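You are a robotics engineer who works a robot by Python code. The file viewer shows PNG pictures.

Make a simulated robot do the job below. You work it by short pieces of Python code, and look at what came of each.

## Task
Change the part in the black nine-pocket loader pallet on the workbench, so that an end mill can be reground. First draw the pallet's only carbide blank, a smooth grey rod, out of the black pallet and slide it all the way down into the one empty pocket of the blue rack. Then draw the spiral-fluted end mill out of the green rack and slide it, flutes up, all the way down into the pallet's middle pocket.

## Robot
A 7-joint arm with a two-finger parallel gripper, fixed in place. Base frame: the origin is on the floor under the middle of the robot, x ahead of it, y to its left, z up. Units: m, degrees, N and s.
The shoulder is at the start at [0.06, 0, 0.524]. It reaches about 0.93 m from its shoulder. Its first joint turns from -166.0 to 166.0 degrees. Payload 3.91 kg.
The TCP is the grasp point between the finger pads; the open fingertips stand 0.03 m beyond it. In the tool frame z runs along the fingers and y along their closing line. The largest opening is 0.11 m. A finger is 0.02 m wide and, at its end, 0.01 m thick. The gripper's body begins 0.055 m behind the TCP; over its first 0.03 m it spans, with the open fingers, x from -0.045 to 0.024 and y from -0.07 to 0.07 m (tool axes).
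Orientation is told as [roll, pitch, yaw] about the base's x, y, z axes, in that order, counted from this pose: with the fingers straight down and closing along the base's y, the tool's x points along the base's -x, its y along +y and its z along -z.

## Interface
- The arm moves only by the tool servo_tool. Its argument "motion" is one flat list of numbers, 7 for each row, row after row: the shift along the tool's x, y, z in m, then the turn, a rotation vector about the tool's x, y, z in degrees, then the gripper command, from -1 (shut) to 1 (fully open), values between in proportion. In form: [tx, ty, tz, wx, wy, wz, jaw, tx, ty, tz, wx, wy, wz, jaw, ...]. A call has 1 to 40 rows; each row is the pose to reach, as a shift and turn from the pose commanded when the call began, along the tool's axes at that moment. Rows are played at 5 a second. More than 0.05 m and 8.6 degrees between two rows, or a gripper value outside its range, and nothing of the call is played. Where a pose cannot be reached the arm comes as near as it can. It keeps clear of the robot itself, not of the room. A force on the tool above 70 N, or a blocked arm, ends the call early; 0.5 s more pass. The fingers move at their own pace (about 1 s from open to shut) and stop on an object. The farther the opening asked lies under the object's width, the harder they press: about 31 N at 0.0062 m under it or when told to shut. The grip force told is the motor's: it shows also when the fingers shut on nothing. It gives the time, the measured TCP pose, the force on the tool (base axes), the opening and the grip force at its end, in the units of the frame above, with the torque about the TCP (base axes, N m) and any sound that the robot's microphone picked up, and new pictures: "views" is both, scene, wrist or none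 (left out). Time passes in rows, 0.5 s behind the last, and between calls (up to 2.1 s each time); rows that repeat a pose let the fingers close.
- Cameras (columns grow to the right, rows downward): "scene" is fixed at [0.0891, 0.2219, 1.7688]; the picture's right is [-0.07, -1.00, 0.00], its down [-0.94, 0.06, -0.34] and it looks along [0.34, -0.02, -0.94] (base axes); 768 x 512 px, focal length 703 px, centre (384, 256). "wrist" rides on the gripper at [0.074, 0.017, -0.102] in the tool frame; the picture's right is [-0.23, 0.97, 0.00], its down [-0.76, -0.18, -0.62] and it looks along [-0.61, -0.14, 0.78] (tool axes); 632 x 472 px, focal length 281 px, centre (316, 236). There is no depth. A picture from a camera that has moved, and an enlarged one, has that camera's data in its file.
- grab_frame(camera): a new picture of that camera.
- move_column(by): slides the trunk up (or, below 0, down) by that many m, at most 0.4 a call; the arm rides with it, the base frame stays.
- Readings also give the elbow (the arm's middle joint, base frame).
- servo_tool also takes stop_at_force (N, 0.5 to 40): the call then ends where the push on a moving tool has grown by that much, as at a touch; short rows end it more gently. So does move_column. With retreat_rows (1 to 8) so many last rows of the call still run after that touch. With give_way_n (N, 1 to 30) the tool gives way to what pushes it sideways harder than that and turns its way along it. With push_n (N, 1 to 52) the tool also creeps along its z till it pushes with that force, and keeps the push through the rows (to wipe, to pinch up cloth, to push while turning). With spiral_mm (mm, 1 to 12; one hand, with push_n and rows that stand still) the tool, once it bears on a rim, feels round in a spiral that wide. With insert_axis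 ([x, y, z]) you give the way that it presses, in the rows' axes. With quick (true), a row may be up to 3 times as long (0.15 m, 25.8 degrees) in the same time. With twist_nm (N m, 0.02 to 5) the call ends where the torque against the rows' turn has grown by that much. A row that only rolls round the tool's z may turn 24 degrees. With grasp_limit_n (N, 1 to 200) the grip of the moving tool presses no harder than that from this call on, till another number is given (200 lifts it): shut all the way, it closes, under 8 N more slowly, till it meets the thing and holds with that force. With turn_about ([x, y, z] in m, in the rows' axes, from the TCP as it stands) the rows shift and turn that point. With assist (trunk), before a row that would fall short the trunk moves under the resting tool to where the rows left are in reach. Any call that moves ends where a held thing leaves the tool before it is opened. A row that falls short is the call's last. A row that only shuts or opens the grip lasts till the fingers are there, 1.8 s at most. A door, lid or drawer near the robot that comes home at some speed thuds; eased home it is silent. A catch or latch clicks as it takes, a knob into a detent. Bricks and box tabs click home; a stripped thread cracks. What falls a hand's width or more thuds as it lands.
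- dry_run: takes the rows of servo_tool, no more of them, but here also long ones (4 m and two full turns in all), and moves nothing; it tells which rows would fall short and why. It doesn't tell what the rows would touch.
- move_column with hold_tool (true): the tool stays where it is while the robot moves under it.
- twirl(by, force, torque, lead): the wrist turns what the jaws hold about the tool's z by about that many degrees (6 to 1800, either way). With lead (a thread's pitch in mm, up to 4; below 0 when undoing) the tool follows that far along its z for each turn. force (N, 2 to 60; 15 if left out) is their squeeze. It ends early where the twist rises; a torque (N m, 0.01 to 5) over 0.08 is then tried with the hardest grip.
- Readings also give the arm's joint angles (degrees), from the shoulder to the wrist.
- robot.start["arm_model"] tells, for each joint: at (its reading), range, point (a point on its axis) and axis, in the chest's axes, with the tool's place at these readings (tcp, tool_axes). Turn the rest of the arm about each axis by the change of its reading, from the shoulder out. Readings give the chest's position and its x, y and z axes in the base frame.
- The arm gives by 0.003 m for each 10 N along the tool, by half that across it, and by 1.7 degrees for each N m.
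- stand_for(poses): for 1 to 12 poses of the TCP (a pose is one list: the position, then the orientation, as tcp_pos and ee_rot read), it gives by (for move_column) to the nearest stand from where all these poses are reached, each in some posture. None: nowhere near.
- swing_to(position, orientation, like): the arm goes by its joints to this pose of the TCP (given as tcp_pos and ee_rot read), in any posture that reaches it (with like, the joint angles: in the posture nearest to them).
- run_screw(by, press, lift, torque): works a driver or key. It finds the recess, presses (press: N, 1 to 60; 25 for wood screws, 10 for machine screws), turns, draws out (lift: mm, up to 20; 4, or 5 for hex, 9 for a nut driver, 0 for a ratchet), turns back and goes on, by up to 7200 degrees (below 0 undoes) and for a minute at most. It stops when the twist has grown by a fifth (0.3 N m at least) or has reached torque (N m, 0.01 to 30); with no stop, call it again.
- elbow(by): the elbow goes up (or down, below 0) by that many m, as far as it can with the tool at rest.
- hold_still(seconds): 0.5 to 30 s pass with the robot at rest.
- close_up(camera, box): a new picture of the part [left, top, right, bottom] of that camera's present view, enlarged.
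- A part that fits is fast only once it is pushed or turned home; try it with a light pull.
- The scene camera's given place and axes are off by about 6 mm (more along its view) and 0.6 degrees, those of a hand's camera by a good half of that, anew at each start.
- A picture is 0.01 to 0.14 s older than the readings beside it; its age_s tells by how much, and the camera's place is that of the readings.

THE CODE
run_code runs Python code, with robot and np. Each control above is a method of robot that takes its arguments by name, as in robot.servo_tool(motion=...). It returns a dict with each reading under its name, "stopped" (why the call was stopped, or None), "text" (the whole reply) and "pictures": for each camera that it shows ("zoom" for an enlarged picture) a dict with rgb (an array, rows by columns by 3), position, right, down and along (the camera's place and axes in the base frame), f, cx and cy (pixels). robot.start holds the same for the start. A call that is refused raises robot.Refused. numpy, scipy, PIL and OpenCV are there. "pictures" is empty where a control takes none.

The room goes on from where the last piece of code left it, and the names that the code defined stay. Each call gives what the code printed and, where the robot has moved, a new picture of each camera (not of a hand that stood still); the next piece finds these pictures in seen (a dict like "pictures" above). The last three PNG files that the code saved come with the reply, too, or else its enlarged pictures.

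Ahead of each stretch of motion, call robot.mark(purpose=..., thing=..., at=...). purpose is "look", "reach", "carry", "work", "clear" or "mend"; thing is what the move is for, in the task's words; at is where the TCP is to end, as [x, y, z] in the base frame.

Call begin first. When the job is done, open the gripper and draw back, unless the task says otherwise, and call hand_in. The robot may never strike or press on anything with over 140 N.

Request:
begin()

```text
The code runs in /workdir/runs/start0.
clock: 0.0
tcp_pos: [0.2192, 0.2284, 0.8309]
ee_rot: [-0.2, 0.0, 0.1]
ft_force: [0.2, 0.1, 0.2]
moment: [0.04, 0.0, 0.01]
grip_width: 0.1102
grasp_force: 0.0
joint angles: [-50.4, -12.2, 3.2, 85.0, 0.7, 107.2, 53.7]
elbow: [0.0331, -0.0316, 0.8987]
trunk travel left (down, up): [-0.079, 0.111]
chest position: [-0.0004, 0.0003, 0.5244]
chest axes: [[1.0, 0.0, 0.0], [0.0, 1.0, -0.0018], [0.0, 0.0018, 1.0]]
at 0 s; pictures: scene, wrist
```

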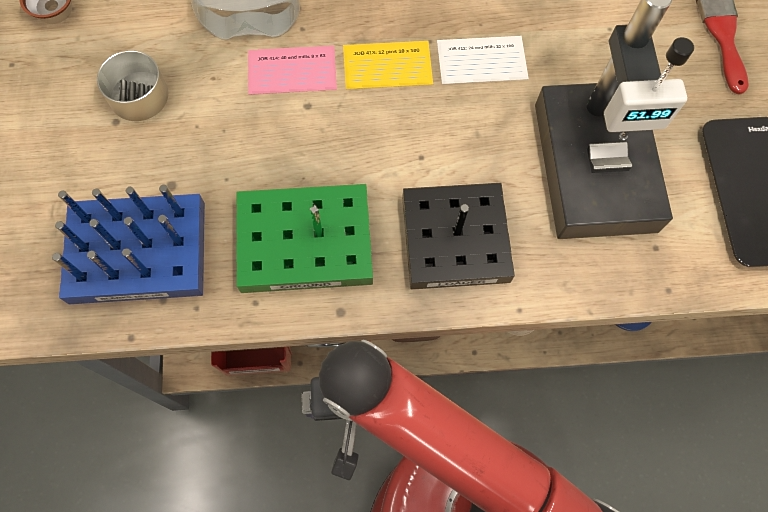

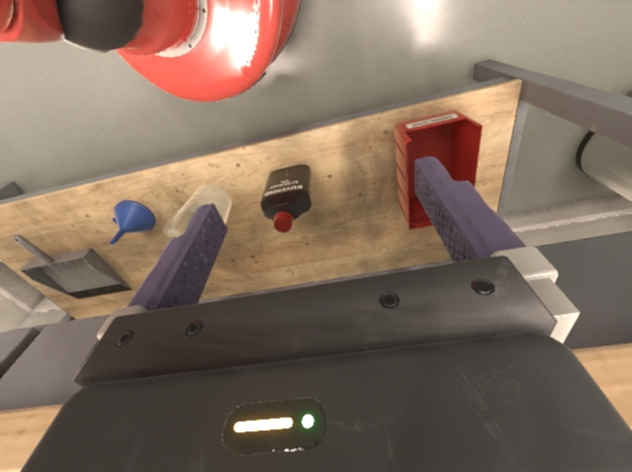

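```python
from PIL import Image
print(robot.start.keys())
print(robot.start['arm_model'])
for k,p in robot.start['pictures'].items():
    print(k,{a:b for a,b in p.items() if a!='rgb'})
Z={}
for n,b in dict(black=[390,170,530,300],green=[230,170,380,300],blue=[45,170,215,315]).items():
    r=robot.close_up(camera='scene',box=b)
    p=r['pictures']['zoom']; Z[n]=p
    print(n,p['rgb'].shape,{a:b for a,b in p.items() if a!='rgb'})
    Image.fromarray(p['rgb']).save(n+'.png')
```

```text
dict_keys(['stopped', 'text', 'clock', 'tcp_pos', 'ee_rot', 'ft_force', 'moment', 'grip_width', 'grasp_force', 'joint angles', 'elbow', 'trunk travel left (down, up)', 'chest position', 'chest axes', 'pictures', 'arm_model'])
{'at': [-50.4, -12.2, 3.2, 84.97, 0.74, 107.17, 53.74], 'range': [[-164.0, 164.0], [-84.0, 118.0], [-147.0, 147.0], [2.0, 147.0], [-164.0, 164.0], [-115.0, 115.0], [-172.0, 172.0]], 'point': [[0.06, -0.0006, -0.1673], [0.06, -0.0009, 0.0002], [0.0448, -0.0194, 0.11], [0.0315, -0.0326, 0.3741], [0.087, 0.0437, 0.4433], [0.2198, 0.2245, 0.5131], [0.2198, 0.2247, 0.4431]], 'axis': [[0.0, 0.0018, -1.0], [-0.7705, 0.6375, 0.0011], [-0.1348, -0.1645, 0.9771], [-0.8041, 0.5944, -0.0108], [0.565, 0.7697, 0.2972], [-0.8064, 0.5914, 0.0015], [0.0, 0.0025, -1.0]], 'slides': [False, False, False, False, False, False, False], 'tcp': [0.2198, 0.2251, 0.3081], 'tool_axes': [[-1.0, 0.0, 0.0], [0.0, 1.0, 0.0025], [0.0, 0.0025, -1.0]]}
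scene {'position': array([0.0891, 0.2219, 1.7688]), 'right': array([-0.0677, -0.9977,  0.    ]), 'down': array([-0.9395,  0.0637, -0.3365]), 'along': array([ 0.3357, -0.0228, -0.9417]), 'f': 703.4, 'cx': 384.0, 'cy': 256.0, 'age_s': 0.079}
wrist {'position': array([0.1462, 0.2451, 0.9314]), 'right': array([2.256e-01, 9.743e-01, 5.000e-04]), 'down': array([ 0.7607, -0.1765,  0.6245]), 'along': array([ 0.6086, -0.1405, -0.781 ]), 'f': 280.6, 'cx': 316.0, 'cy': 236.0, 'age_s': 0.083}
black (512, 768, 3) {'position': array([0.0891, 0.2219, 1.7688]), 'right': array([-0.0677, -0.9977,  0.    ]), 'down': array([-0.9395,  0.0637, -0.3365]), 'along': array([ 0.3357, -0.0228, -0.9417]), 'f': 2770.1, 'cx': 84.7, 'cy': 338.7, 'age_s': 0.079}
green (512, 768, 3) {'position': array([0.0891, 0.2219, 1.7688]), 'right': array([-0.0677, -0.9977,  0.    ]), 'down': array([-0.9395,  0.0637, -0.3365]), 'along': array([ 0.3357, -0.0228, -0.9417]), 'f': 2770.1, 'cx': 695.1, 'cy': 338.7, 'age_s': 0.079}
blue (512, 768, 3) {'position': array([0.0891, 0.2219, 1.7688]), 'right': array([-0.0677, -0.9977,  0.    ]), 'down': array([-0.9395,  0.0637, -0.3365]), 'along': array([ 0.3357, -0.0228, -0.9417]), 'f': 2483.6, 'cx': 1280.9, 'cy': 303.7, 'age_s': 0.079}
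at 0 s; pictures: black.png, green.png, blue.png
```

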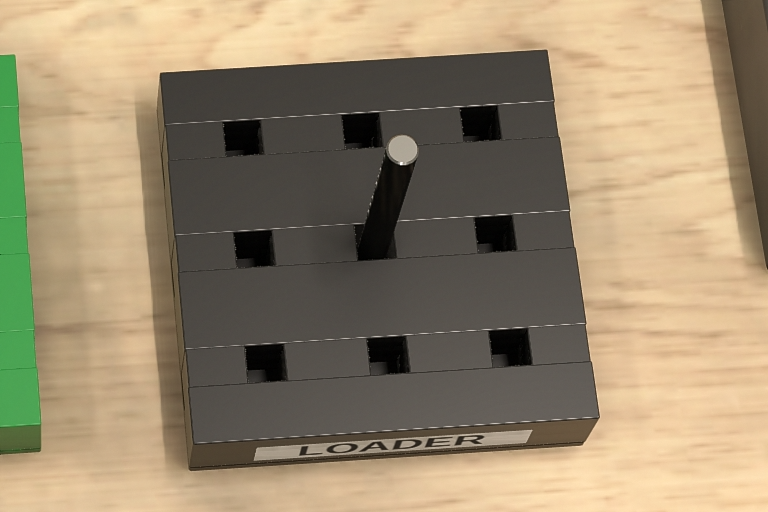

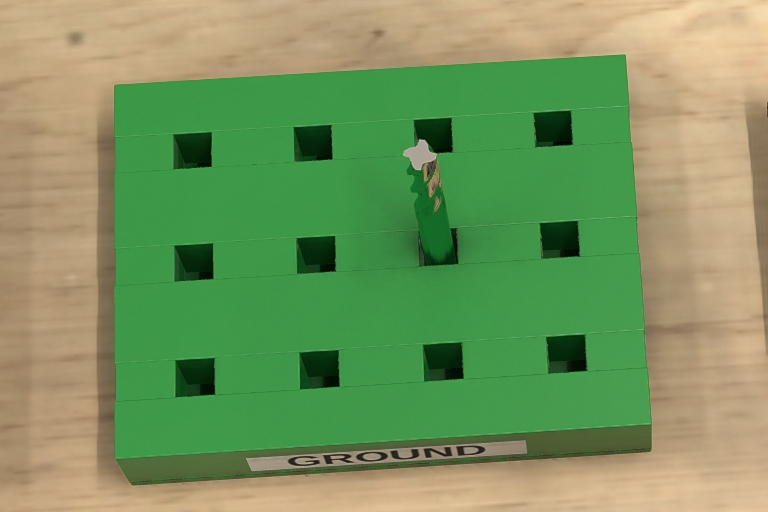

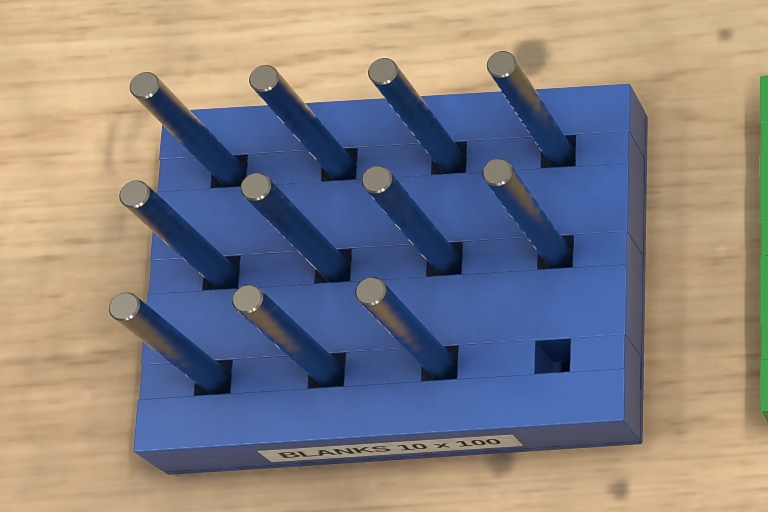

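```python
def cu(name,cam,b):
    r=robot.close_up(camera=cam,box=b)
    p=r['pictures']['zoom']; Z[name]=p
    print(name,p['rgb'].shape,p['f'],p['cx'],p['cy'])
    Image.fromarray(p['rgb']).save(name+'.png')
    return p
def ray(p,u,v):
    d=np.array(p['along'])+np.array(p['right'])*(u-p['cx'])/p['f']+np.array(p['down'])*(v-p['cy'])/p['f']
    return np.array(p['position']),d
def atz(p,u,v,z):
    o,d=ray(p,u,v); return o+d*(z-o[2])/d[2]
def proj(p,X):
    d=np.array(X)-p['position']; z=d@p['along']
    return np.array([p['cx']+p['f']*(d@p['right'])/z,p['cy']+p['f']*(d@p['down'])/z])
S0=robot.start['pictures']['scene'];W0=robot.start['pictures']['wrist']
Image.fromarray(W0['rgb']).resize((1264,944),Image.LANCZOS).save('w0.png')
Image.fromarray(S0['rgb']).resize((1536,1024),Image.LANCZOS).save('s0.png')
cu('cards','scene',[240,20,540,110])
```

```text
cards (512, 768, 3) 1800.6 368.6 655.4
at 0 s; pictures: w0.png, s0.png, cards.png
```

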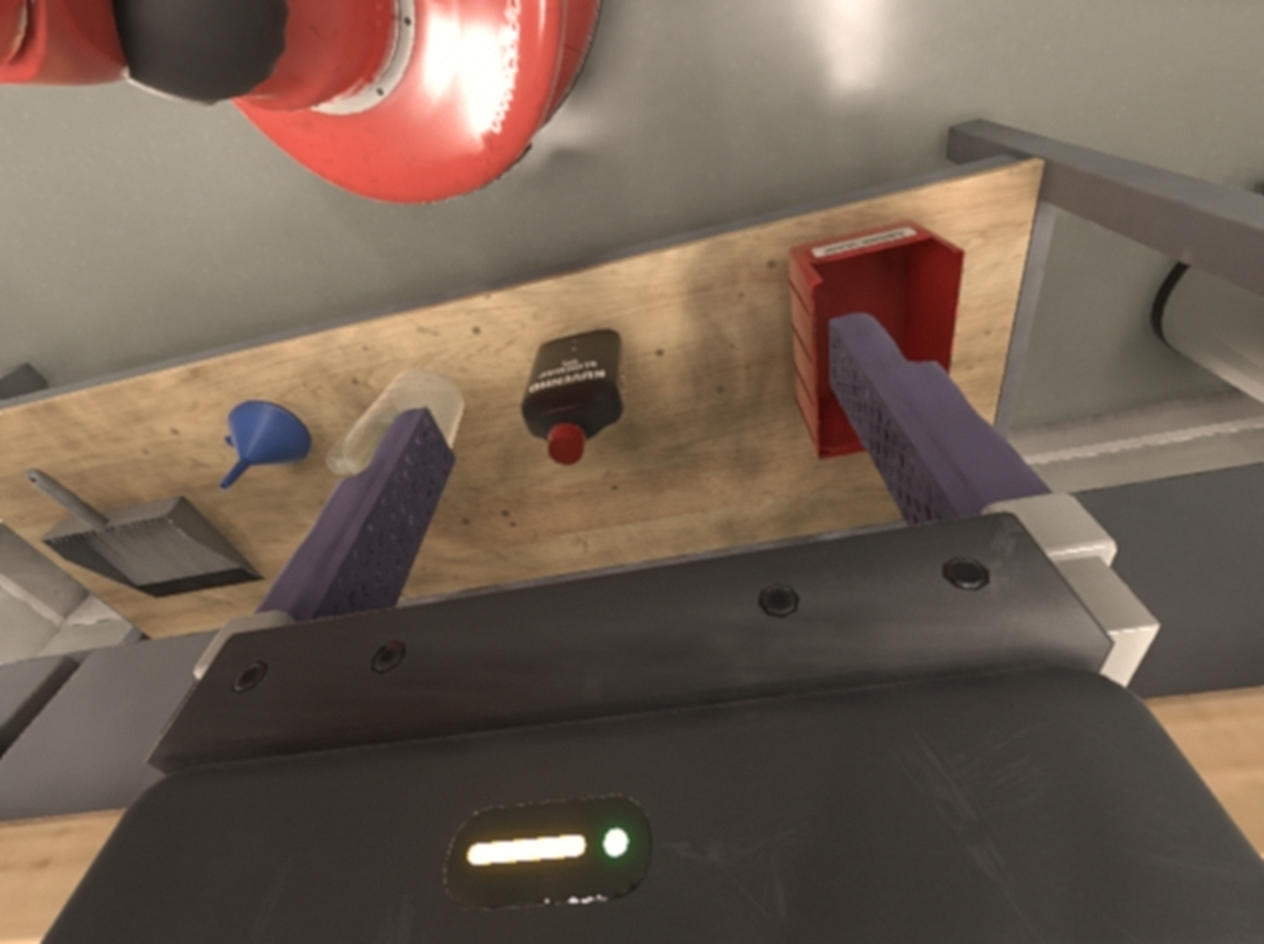

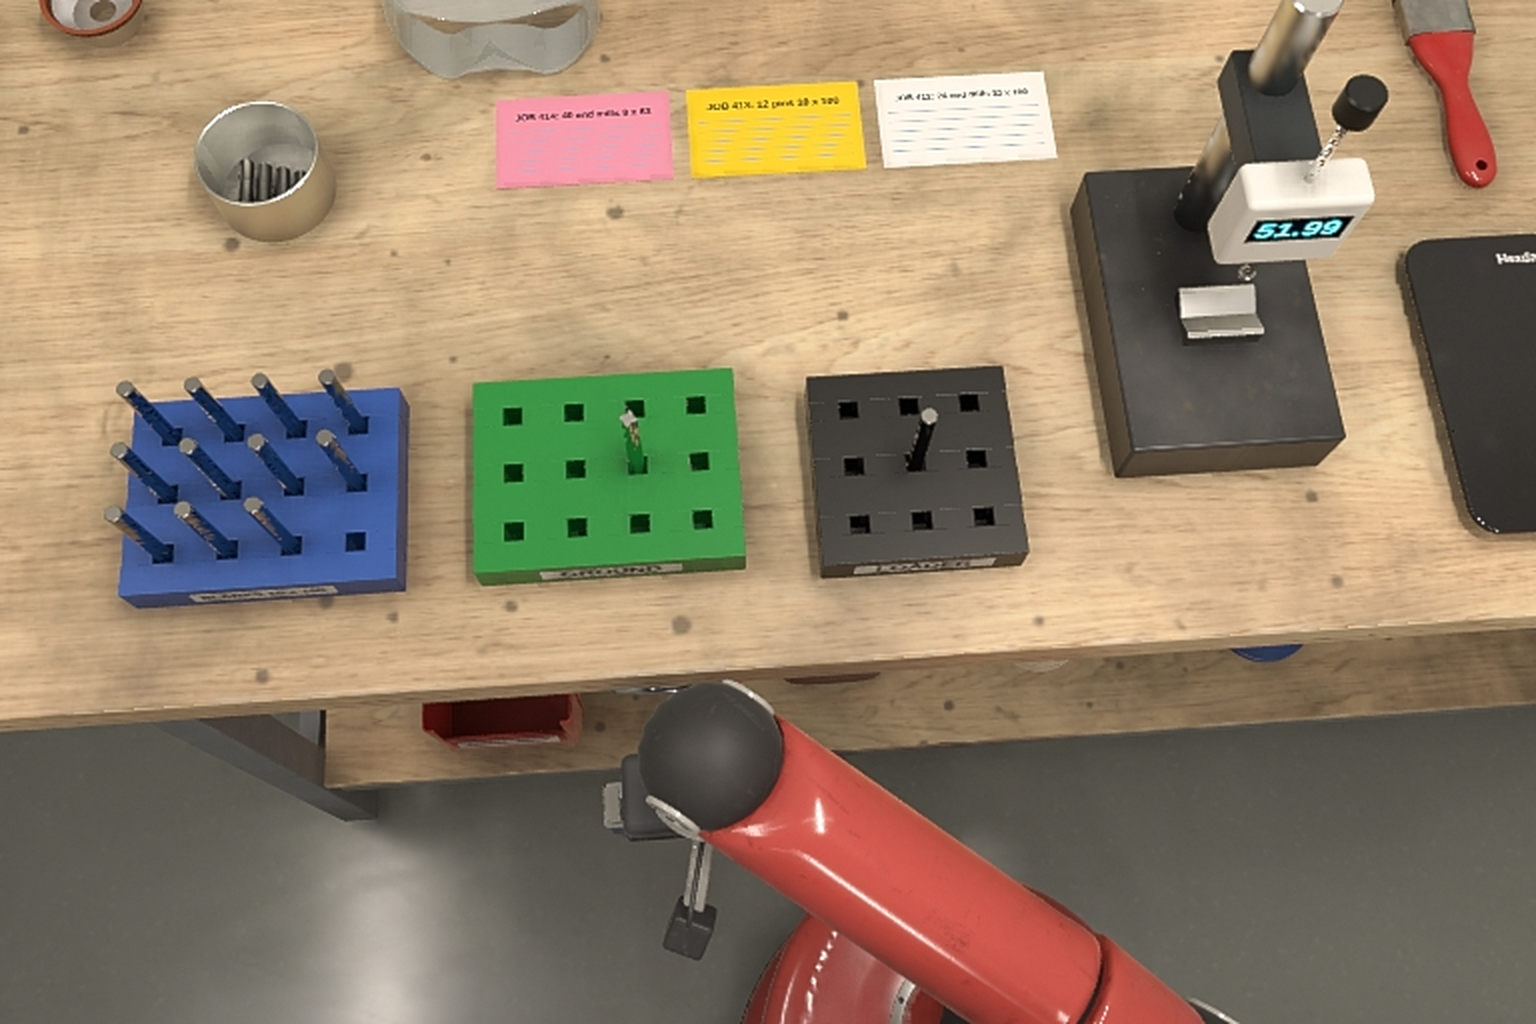

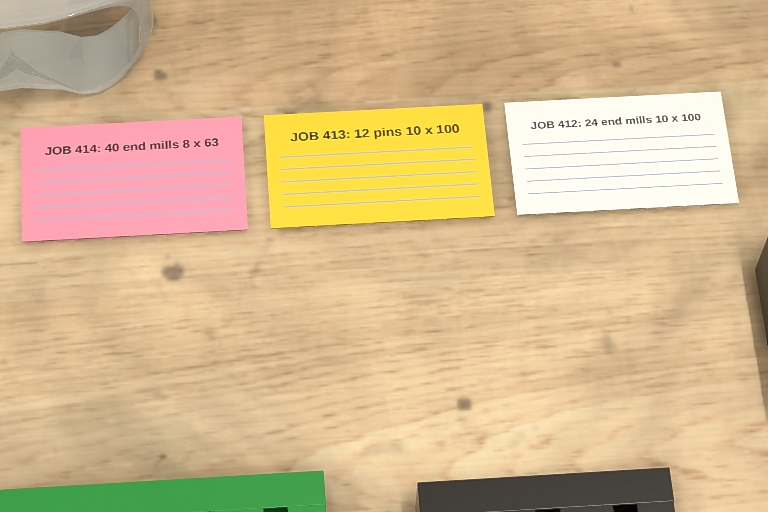

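```python
def plane(p,a,b):
    o,d1=ray(p,*a);_,d2=ray(p,*b);n=np.cross(d1,d2);n/=np.linalg.norm(n);return n,n@o
n1,c1=plane(W0,(0,411),(632,343))
for uv in [(0,365.5),(100,359),(450,336),(768,314.5)]:
    o,d=ray(S0,*uv);t=(c1-n1@o)/(n1@d);print(o+t*d)
for z in [0.85,0.88,0.9,0.92]:
    print(z)
    p=Z['black']
    a=[atz(p,*uv,z) for uv in [(242,137),(480,123),(265,362),(510,347)]]
    print(np.round(a,4), np.mean(a,0))
    print('blue',atz(Z['blue'],552.5,356,z),'green',atz(Z['green'],438,246,z))
cu('b1','scene',[440,195,485,240])
cu('g1','scene',[295,195,340,240])
cu('u1','scene',[115,240,210,305])
```

```text
[0.29576043 0.70730551 0.86140737]
[0.29555449 0.57842868 0.86136791]
[0.29519768 0.12077628 0.8610513 ]
[ 0.2957795  -0.30477923  0.86032634]
0.85
[[0.4901 0.1377 0.85  ]
 [0.4897 0.0512 0.85  ]
 [0.4037 0.1371 0.85  ]
 [0.4034 0.0506 0.85  ]] [0.44672289 0.09411387 0.85      ]
blue [0.41425926 0.48448116 0.85      ] green [0.45785202 0.2887209  0.85      ]
0.88
[[0.477  0.1404 0.88  ]
 [0.4767 0.0567 0.88  ]
 [0.3934 0.1398 0.88  ]
 [0.3931 0.0562 0.88  ]] [0.43504604 0.09828626 0.88      ]
blue [0.4036424  0.47590755 0.88      ] green [0.44581179 0.28653911 0.88      ]
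0.9
[[0.4682 0.1422 0.9   ]
 [0.4679 0.0604 0.9   ]
 [0.3866 0.1417 0.9   ]
 [0.3863 0.0599 0.9   ]] [0.42726148 0.10106784 0.9       ]
blue [0.39656448 0.47019181 0.9       ] green [0.43778497 0.28508459 0.9       ]
0.92
[[0.4595 0.1441 0.92  ]
 [0.4592 0.0642 0.92  ]
 [0.3797 0.1435 0.92  ]
 [0.3795 0.0636 0.92  ]] [0.41947691 0.10384943 0.92      ]
blue [0.38948657 0.46447607 0.92      ] green [0.42975815 0.28363006 0.92      ]
b1 (512, 768, 3) 8002.6 -509.2 694.0
g1 (512, 768, 3) 8002.6 1140.6 694.0
u1 (512, 768, 3) 5540.3 2128.7 126.0
at 0 s; pictures: b1.png, g1.png, u1.png
```

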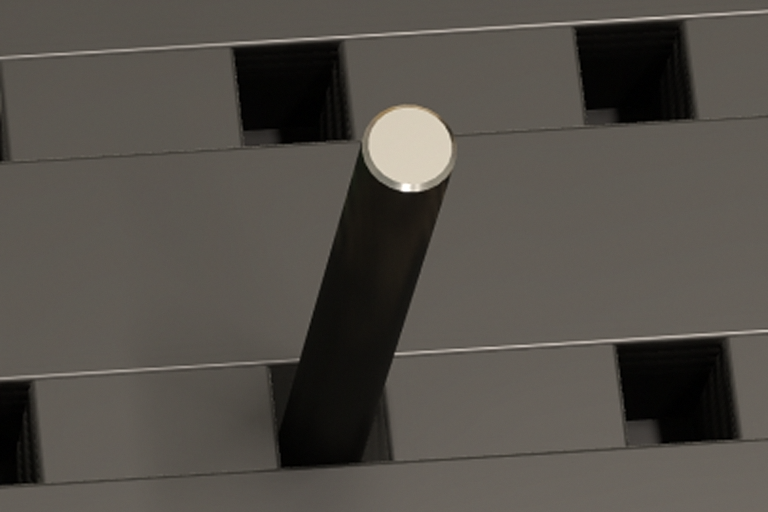

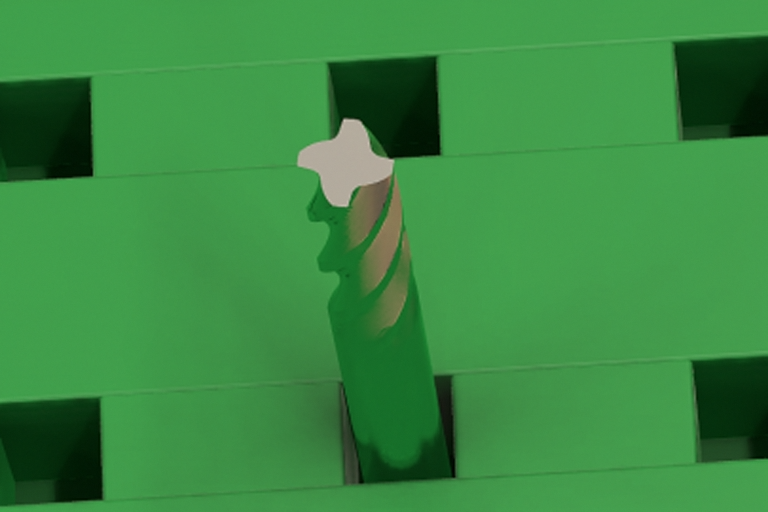

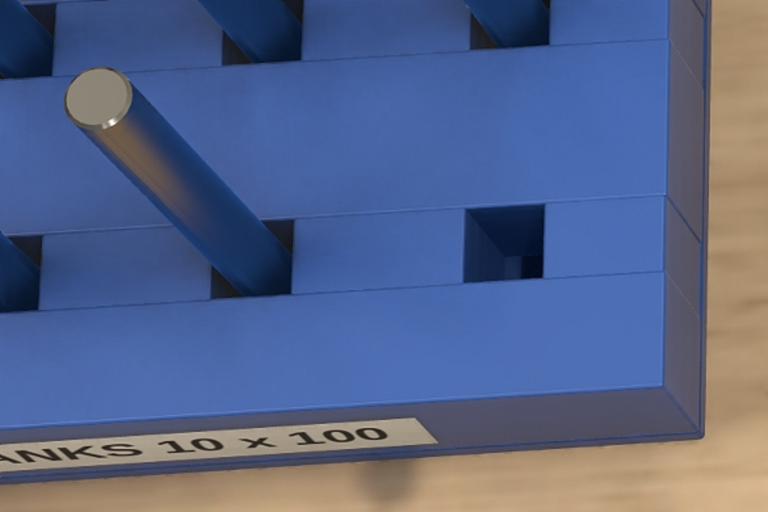

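```python
from scipy.spatial.transform import Rotation as Rot, Slerp
def vert(p,top,bot,ztop):
    T=atz(p,*top,ztop);o,d=ray(p,*bot)
    t=((T-o)[:2]@d[:2])/(d[:2]@d[:2]);return T,o+t*d
print(vert(Z['u1'],(663,386),(704,438),0.92))
print(vert(Z['black'],(599,417),(583,444),0.92))
print(vert(Z['green'],(115,458),(132,485),0.92))
print('rod',vert(Z['b1'],(331,413),(409.5,146),0.92))
print('mill',vert(Z['g1'],(399,429),(346,162),0.92))
print('blue rod',vert(Z['u1'],(252,259),(98,96),0.92))
o,d=ray(S0,0,360);print('top edge',o+d*(0.2957-o[0])/d[0])
R0=np.diag([-1.,1,-1])
def Rof(rpy): return Rot.from_euler('xyz',rpy,degrees=True).as_matrix()@R0
for th in [30,40,45,50,55,60]:
  for yaw in [0,15,30]:
    poses=[[0.42,0.104,z,0,-th,yaw] for z in (0.96,1.03)]+[[0.39,0.464,z,0,-th,yaw] for z in (0.96,1.03)]+[[0.43,0.284,z,0,-th,yaw] for z in (0.96,1.03)]
    try:
        r=robot.stand_for(poses=poses);print(th,yaw,r['text'][:200])
    except robot.Refused as e: print(th,yaw,'ref',e)
print(Rof([0,-45,0]))
```

```text
(array([0.36348469, 0.43832007, 0.92      ]), array([0.36323352, 0.43863777, 0.89156839]))
(array([0.3537442 , 0.03787041, 0.92      ]), array([0.35386812, 0.03804887, 0.89071998]))
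(array([0.36376471, 0.38956339, 0.92      ]), array([0.36362548, 0.38979107, 0.89034253]))
rod (array([0.41915208, 0.10343099, 0.92      ]), array([0.41891032, 0.10276172, 0.99640307]))
mill (array([0.42940604, 0.28351278, 0.92      ]), array([0.4295907, 0.2824748, 0.9956711]))
blue rod (array([0.38944782, 0.50491697, 0.92      ]), array([0.39025154, 0.50405916, 0.99460827]))
top edge [0.2957     0.69147291 0.89250662]
30 0 by: None
30 15 by: None
30 30 by: None
40 0 by: None
40 15 by: None
40 30 by: None
45 0 by: None
45 15 by: None
45 30 by: None
50 0 by: None
50 15 by: None
50 30 by: None
55 0 by: None
55 15 by: None
55 30 by: 0.1
60 0 by: None
60 15 by: 0.1
60 30 by: 0.1
[[-0.70710678  0.          0.70710678]
 [ 0.          1.          0.        ]
 [-0.70710678  0.         -0.70710678]]
at 0 s; pictures: scene, wrist
```

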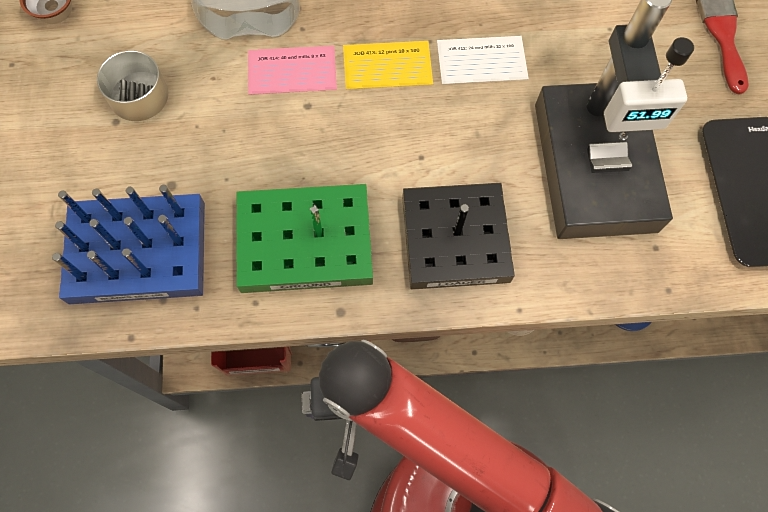

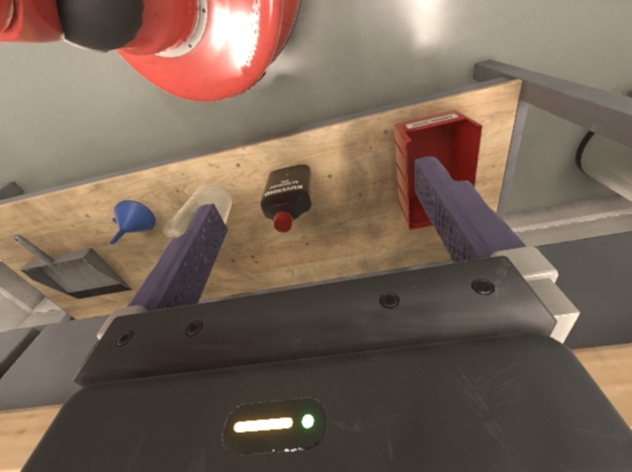

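```python
from scipy.optimize import least_squares
AM=robot.start['arm_model']
q0=np.array(AM['at']);rng=np.array(AM['range'])
PTS=np.array(AM['point']);AX=np.array(AM['axis']);AX/=np.linalg.norm(AX,axis=1)[:,None]
def fk(q,cz=0.5244):
    R=np.eye(3);t=np.zeros(3);P=[]
    for i in range(7):
        P.append(R@PTS[i]+t)
        Ri=Rot.from_rotvec(AX[i]*np.radians(q[i]-q0[i])).as_matrix()
        t=t+R@(PTS[i]-Ri@PTS[i]);R=R@Ri
    c=np.array([0,0,cz])
    return R@np.array(AM['tcp'])+t+c,R@np.array(AM['tool_axes']).T,np.array(P)+c
def ik(p,R,qi,cz):
    def f(q):
        a,b,_=fk(q,cz)
        return np.r_[(a-p)*1000,np.degrees(Rot.from_matrix(b@R.T).as_rotvec())*3,(q-qi)*0.01]
    s=least_squares(f,np.clip(qi,rng[:,0]+.1,rng[:,1]-.1),bounds=(rng[:,0],rng[:,1]))
    return s.x,np.linalg.norm(s.fun[:6])
print(np.linalg.norm(PTS[3]-PTS[1]),np.linalg.norm(PTS[5]-PTS[3]),np.linalg.norm(PTS[5]-AM['tcp']))
np.set_printoptions(precision=4,suppress=True,linewidth=150)
for th in [50,55,60,65]:
  for name,p,yaw in [('black',[0.42,0.104,1.02],15),('blue',[0.39,0.464,1.02],0),('blue',[0.39,0.464,1.02],15),('blue',[0.39,0.464,1.02],25),('green',[0.43,0.284,1.02],25)]:
    q,e=ik(np.array(p),Rof([0,-th,yaw]),q0,0.63)
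    print(th,name,yaw,np.round(q),round(e,1),fk(q,0.63)[2][3],fk(q,0.63)[2][5])
```

```text
0.3763221359420676 0.3476755671599602 0.2050008780469001
50 black 15 [-49. -22. -18.  89. -20.  63.  16.] 0.0 [ 0.     -0.0888  0.9912] [0.2683 0.0633 1.1518]
50 blue 0 [-74.  32. -14.  25. -36.  96.  50.] 0.0 [0.1333 0.2171 0.9281] [0.233  0.4639 1.1518]
50 blue 15 [-68.  20.  -2.  44. -37.  81.  46.] 0.0 [0.1225 0.1514 0.9686] [0.2383 0.4233 1.1518]
50 blue 25 [-63.  16.   3.  51. -32.  74.  38.] 0.0 [0.1213 0.1228 0.9803] [0.2477 0.3975 1.1518]
50 green 25 [-47.  -6.  -3.  77. -17.  61.  21.] 0.0 [ 0.0614 -0.0028  1.0065] [0.2877 0.2176 1.1518]
55 black 15 [-50. -24. -17.  94. -24.  57.  19.] 0.0 [-0.0102 -0.101   0.9861] [0.2578 0.0605 1.1376]
55 blue 0 [-75.  27. -10.  37. -45.  89.  56.] 0.0 [0.1178 0.1915 0.9484] [0.2221 0.4639 1.1376]
55 blue 15 [-68.  17.   0.  52. -43.  76.  51.] 0.0 [0.1141 0.1335 0.9775] [0.2278 0.4204 1.1376]
55 blue 25 [-63.  13.   4.  58. -37.  67.  43.] 0.0 [0.1121 0.1057 0.9873] [0.2378 0.3929 1.1376]
55 green 25 [-48.  -8.  -3.  82. -21.  54.  24.] 0.0 [ 0.0504 -0.0148  1.0061] [0.2778 0.213  1.1376]
60 black 15 [-49. -27. -16.  98. -28.  51.  22.] 0.0 [-0.0203 -0.111   0.981 ] [0.2485 0.058  1.1225]
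60 blue 0 [-76.  23.  -7.  45. -52.  85.  61.] 0.0 [0.1097 0.1746 0.9594] [0.2125 0.4639 1.1225]
60 blue 15 [-68.  14.   2.  58. -49.  71.  56.] 0.0 [0.1076 0.1191 0.9837] [0.2185 0.418  1.1225]
60 blue 25 [-62.  10.   5.  64. -43.  61.  48.] 0.0 [0.1046 0.0916 0.9923] [0.2291 0.3889 1.1225]
60 green 25 [-48. -10.  -2.  87. -25.  48.  28.] 0.0 [ 0.0406 -0.0254  1.0052] [0.2691 0.2089 1.1225]
65 black 15 [-48. -29. -15. 102. -32.  45.  26.] 0.0 [-0.0307 -0.1181  0.9761] [0.2406 0.0558 1.1066]
65 blue 0 [-76.  21.  -5.  52. -58.  82.  66.] 0.0 [0.1046 0.1616 0.9667] [0.2042 0.4639 1.1066]
65 blue 15 [-67.  12.   4.  64. -56.  67.  61.] 0.0 [0.1025 0.1073 0.9881] [0.2106 0.4158 1.1066]
65 blue 25 [-62.   8.   6.  70. -49.  56.  53.] 0.0 [0.0983 0.0798 0.9958] [0.2217 0.3854 1.1066]
65 green 25 [-48. -12.  -1.  92. -30.  41.  32.] 0.0 [ 0.0315 -0.0341  1.004 ] [0.2616 0.2054 1.1066]
at 0 s; pictures: none, as the robot has not moved
```

```python
for th in [50,55,60]:
  for name,p,yaw in [('black',[0.42,0.104,1.03],15),('black',[0.42,0.104,0.97],15),('blue',[0.39,0.464,1.02],15),('blue',[0.39,0.464,1.02],20),('blue',[0.39,0.464,1.02],25),('green',[0.43,0.284,1.02],20),('pre',[0.35,0.09,1.02],15)]:
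    print(th,name,yaw,robot.stand_for(poses=[p+[0,-th,yaw]])['text'])
```

```text
50 black 15 by: 0.1
50 black 15 by: 0.1
50 blue 15 by: None
50 blue 20 by: None
50 blue 25 by: 0.1
50 green 20 by: 0.1
50 pre 15 by: 0.1
55 black 15 by: 0.1
55 black 15 by: 0.1
55 blue 15 by: 0.1
55 blue 20 by: 0.1
55 blue 25 by: 0.1
55 green 20 by: 0.1
55 pre 15 by: 0.1
60 black 15 by: 0.1
60 black 15 by: 0.0
60 blue 15 by: 0.1
60 blue 20 by: 0.1
60 blue 25 by: 0.1
60 green 20 by: 0.1
60 pre 15 by: 0.1
at 0 s; pictures: scene, wrist
```

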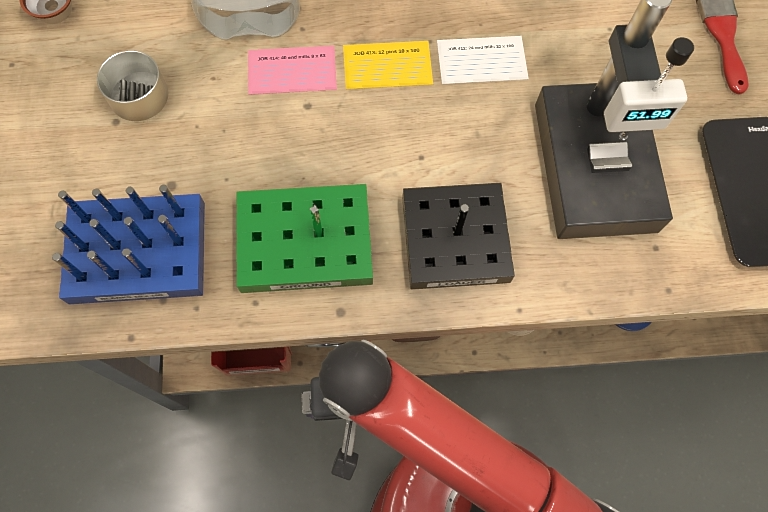

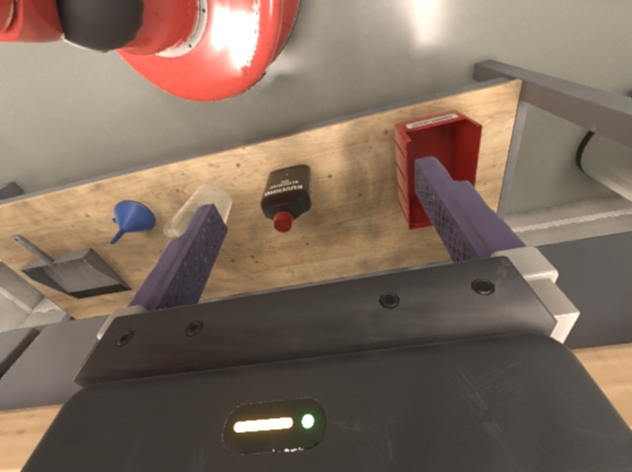

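```python
ST={'r':robot.start}; LOG=[]
def show(r):
    ST['r']=r; LOG.append(r)
    for k in ['stopped','clock','tcp_pos','ee_rot','ft_force','moment','grip_width','grasp_force','joint angles','chest position']:
        print(k,r.get(k))
def cur():
    r=ST['r'];return np.array(r['tcp_pos'],float),Rof(r['ee_rot'])
def jaw(w): return float(np.clip(w/0.11*2-1,-1,1))
def rows_of(poses,base=None):
    p0,Rc=base or cur();m=[]
    for p,R,j in poses:
        m+=list(Rc.T@(np.array(p)-p0))+list(np.degrees(Rot.from_matrix(Rc.T@R).as_rotvec()))+[j]
    return [float(x) for x in m]
def bez(P,t):
    P=[np.array(p,float) for p in P]
    while len(P)>1: P=[a*(1-t)+b*t for a,b in zip(P[:-1],P[1:])]
    return P[0]
def ease(s): return s*s*(3-2*s)
def curve(P,Ra,Rb,ja,jb,n):
    sl=Slerp([0,1],Rot.from_matrix([Ra,Rb]));out=[]
    for i in range(1,n+1):
        t=ease(i/n);out.append((bez(P,t),sl(t).as_matrix(),ja+(jb-ja)*t))
    return out
RG=Rof([0,-55,15])
pre=np.array([0.419,0.103,0.975])-0.075*RG[:,2]
print(pre)
robot.mark(purpose='reach',thing='carbide blank in the black pallet',at=[float(x) for x in pre])
show(robot.move_column(by=0.1))
p0,Rc=cur()
m=rows_of(curve([p0,[0.26,0.16,1.02],pre],Rc,RG,1,jaw(0.04),13))
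d=robot.dry_run(motion=m);print(d['text'])
```

```text
[0.3597 0.0871 1.018 ]
stopped None
clock 1.8
tcp_pos [0.2184, 0.2271, 0.9295]
ee_rot [-0.2, 0.0, 0.1]
ft_force [0.3, -0.3, 0.8]
moment [0.0, -0.01, -0.02]
grip_width 0.1102
grasp_force 0.0
joint angles [-50.7, -12.2, 3.1, 85.0, 0.7, 107.2, 53.9]
chest position [-0.0003, 0.0005, 0.6225]
every row is in reach
at 2 s; pictures: scene, wrist
```

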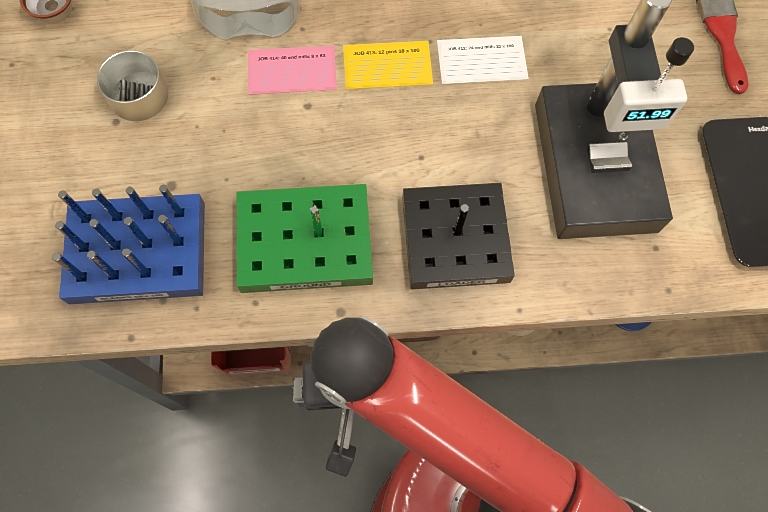

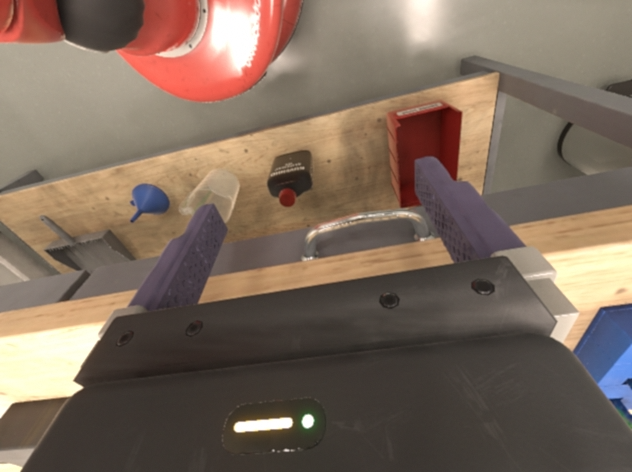

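```python
W1=seen['wrist'];S1=seen['scene']
r=robot.servo_tool(motion=m,views='both');show(r)
V={}
def keep(name,r):
    V[name]=dict(p=r['pictures']['wrist'],tcp=np.array(r['tcp_pos']),R=Rof(r['ee_rot']),w=r['grip_width'])
    Image.fromarray(V[name]['p']['rgb']).resize((1264,944),Image.LANCZOS).save(name+'.png')
keep('v1',r)
print({a:b for a,b in V['v1']['p'].items() if a!='rgb'})
print(proj(V['v1']['p'],[0.419,0.1034,0.92]),proj(V['v1']['p'],[0.419,0.1034,0.995]))
```

```text
stopped None
clock 4.6
tcp_pos [0.3618, 0.0877, 1.0197]
ee_rot [0.7, -54.9, 14.2]
ft_force [0.7, -0.1, -0.2]
moment [0.01, 0.01, 0.04]
grip_width 0.0407
grasp_force 0.2
joint angles [-50.8, -32.2, -12.0, 97.0, -27.6, 63.3, 23.5]
chest position [-0.0003, 0.0004, 0.6232]
{'position': array([0.2353, 0.0726, 1.0174]), 'right': array([-0.1238,  0.9735,  0.1921]), 'down': array([-0.0243, -0.1965,  0.9802]), 'along': array([0.9921, 0.1167, 0.0479]), 'f': 280.6, 'cx': 316.0, 'cy': 236.0, 'age_s': 0.111}
[298.2376  71.8511] [320.4628 186.6857]
at 5 s; pictures: scene, wrist, v1.png
```

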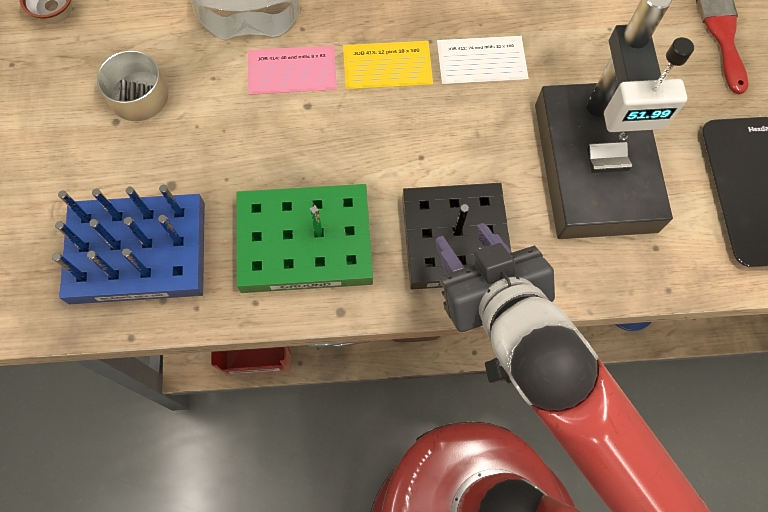

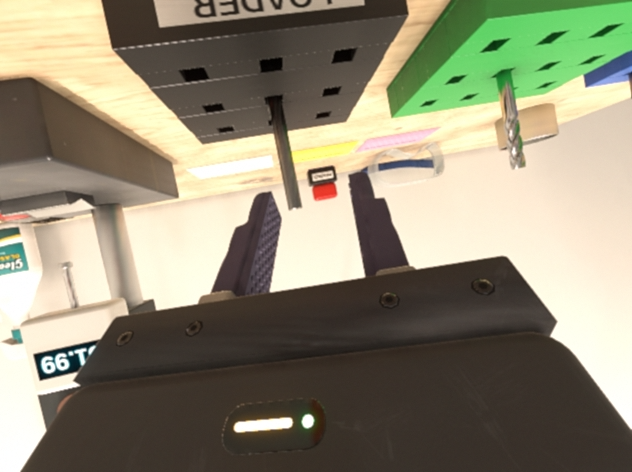

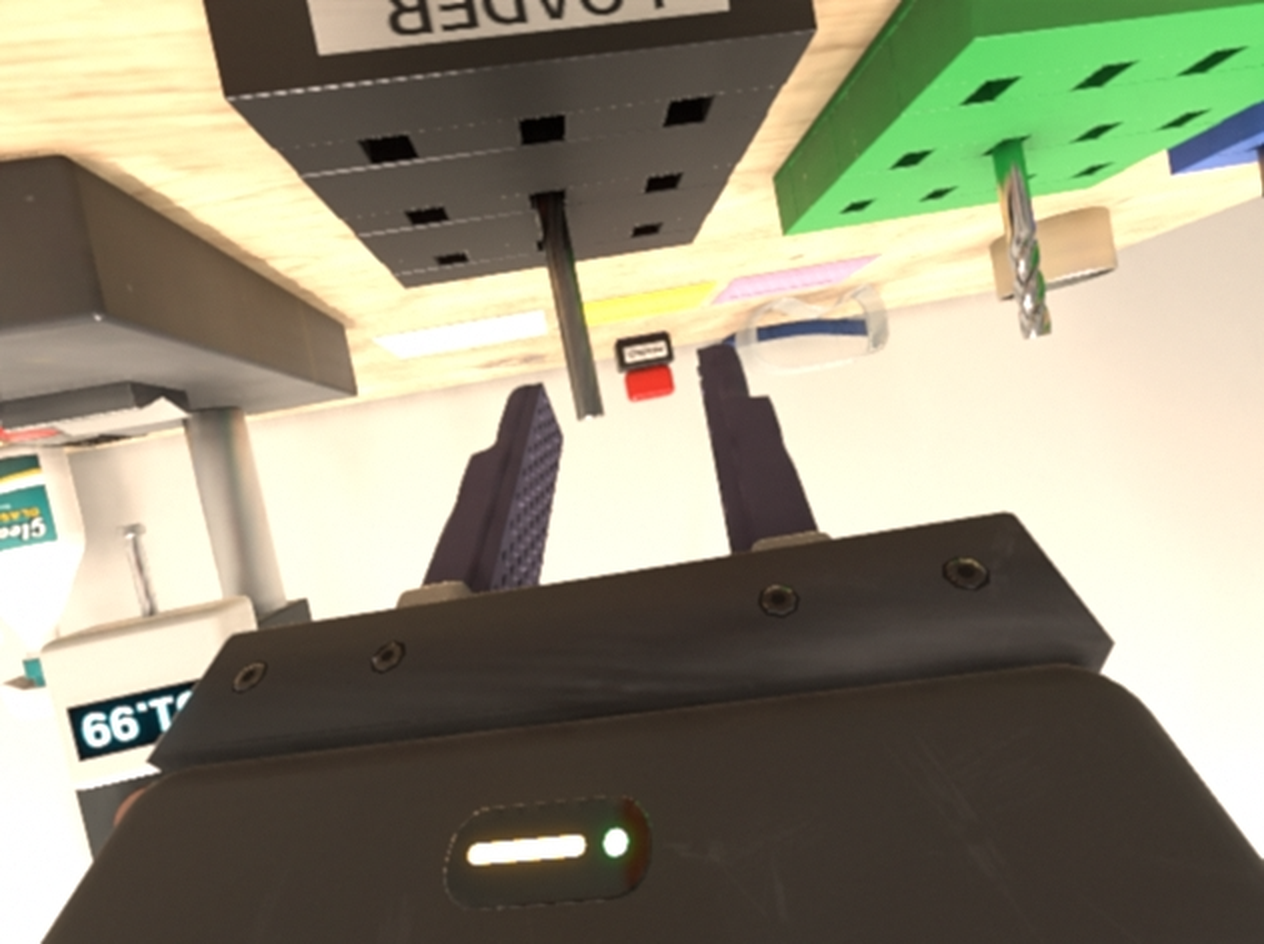

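```python
r=robot.grab_frame(camera='wrist');print(r['text']);print({a:b for a,b in r['pictures']['wrist'].items() if a!='rgb'})
cu('v1_black','wrist',[105,0,415,206])
cu('v1_green','wrist',[380,0,632,175])
cu('v1_fing','wrist',[215,155,415,290])
print({a:b for a,b in Z['v1_fing'].items() if a!='rgb'})
```

```text
taken
{'position': array([0.2353, 0.0726, 1.0174]), 'right': array([-0.1238,  0.9735,  0.1921]), 'down': array([-0.0243, -0.1965,  0.9802]), 'along': array([0.9921, 0.1167, 0.0479]), 'f': 280.6, 'cx': 316.0, 'cy': 236.0, 'age_s': 0.111}
v1_black (472, 632, 3) 572.0 430.2 481.1
v1_green (472, 632, 3) 703.7 -160.5 591.9
v1_fing (472, 632, 3) 886.6 319.2 278.7
{'position': array([0.2353, 0.0726, 1.0174]), 'right': array([-0.1238,  0.9735,  0.1921]), 'down': array([-0.0243, -0.1965,  0.9802]), 'along': array([0.9921, 0.1167, 0.0479]), 'f': 886.6, 'cx': 319.2, 'cy': 278.7, 'age_s': 0.111}
at 5 s; pictures: v1_black.png, v1_green.png, v1_fing.png
```

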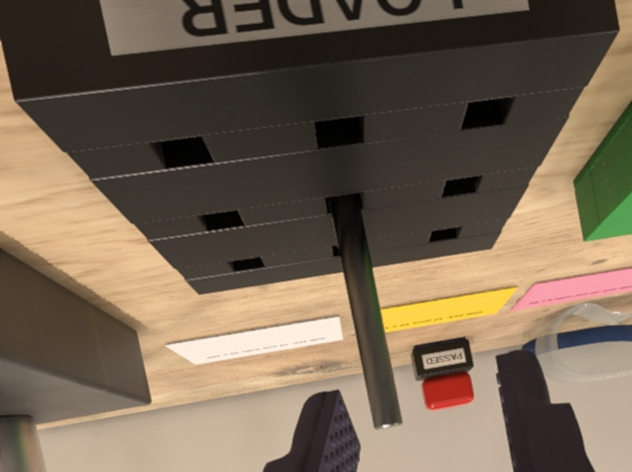

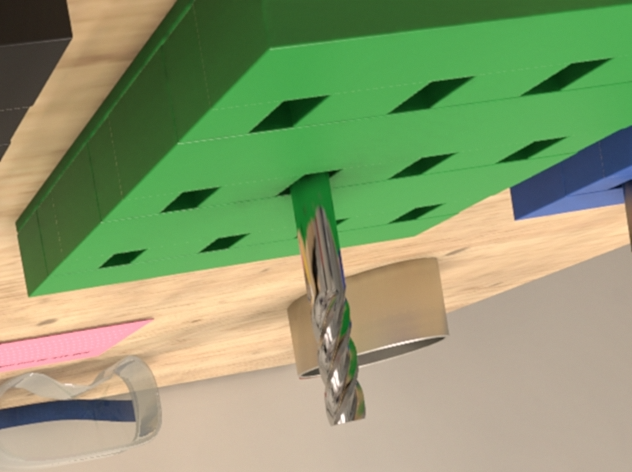

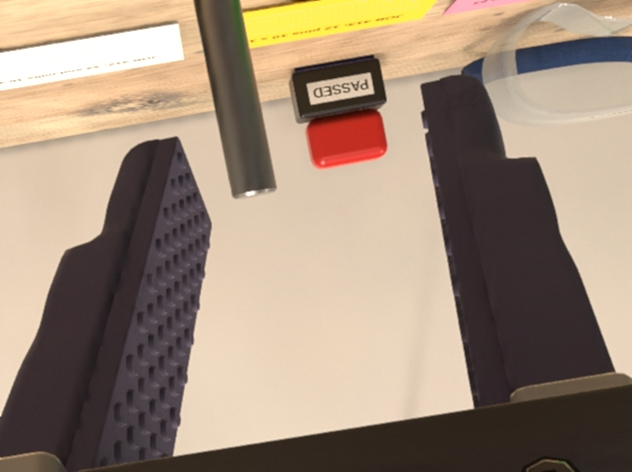

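```python
cu('s1_fing','scene',[415,195,535,275])
p=Z['s1_fing'];t,R=cur()
for sy in (1,-1):
  for sx in (-1,1):
    X=t+R@np.array([sx*0.01,sy*0.0203,0.03]);print(sx,sy,X,proj(p,X),proj(Z['v1_fing'],X))
```

```text
s1_fing (512, 768, 3) 4501.5 -198.4 390.4
-1 1 [0.3859 0.1151 1.0108] [278.5407 221.7306] [442.7679 172.1888]
1 1 [0.3748 0.1123 0.9944] [291.1943 310.0611] [425.1915  67.9814]
-1 -1 [0.3963 0.0759 1.0105] [486.8685 156.1358] [218.8348 215.8425]
1 -1 [0.3851 0.073  0.9941] [496.5152 244.8986] [183.4596 119.2446]
at 5 s; pictures: s1_fing.png
```

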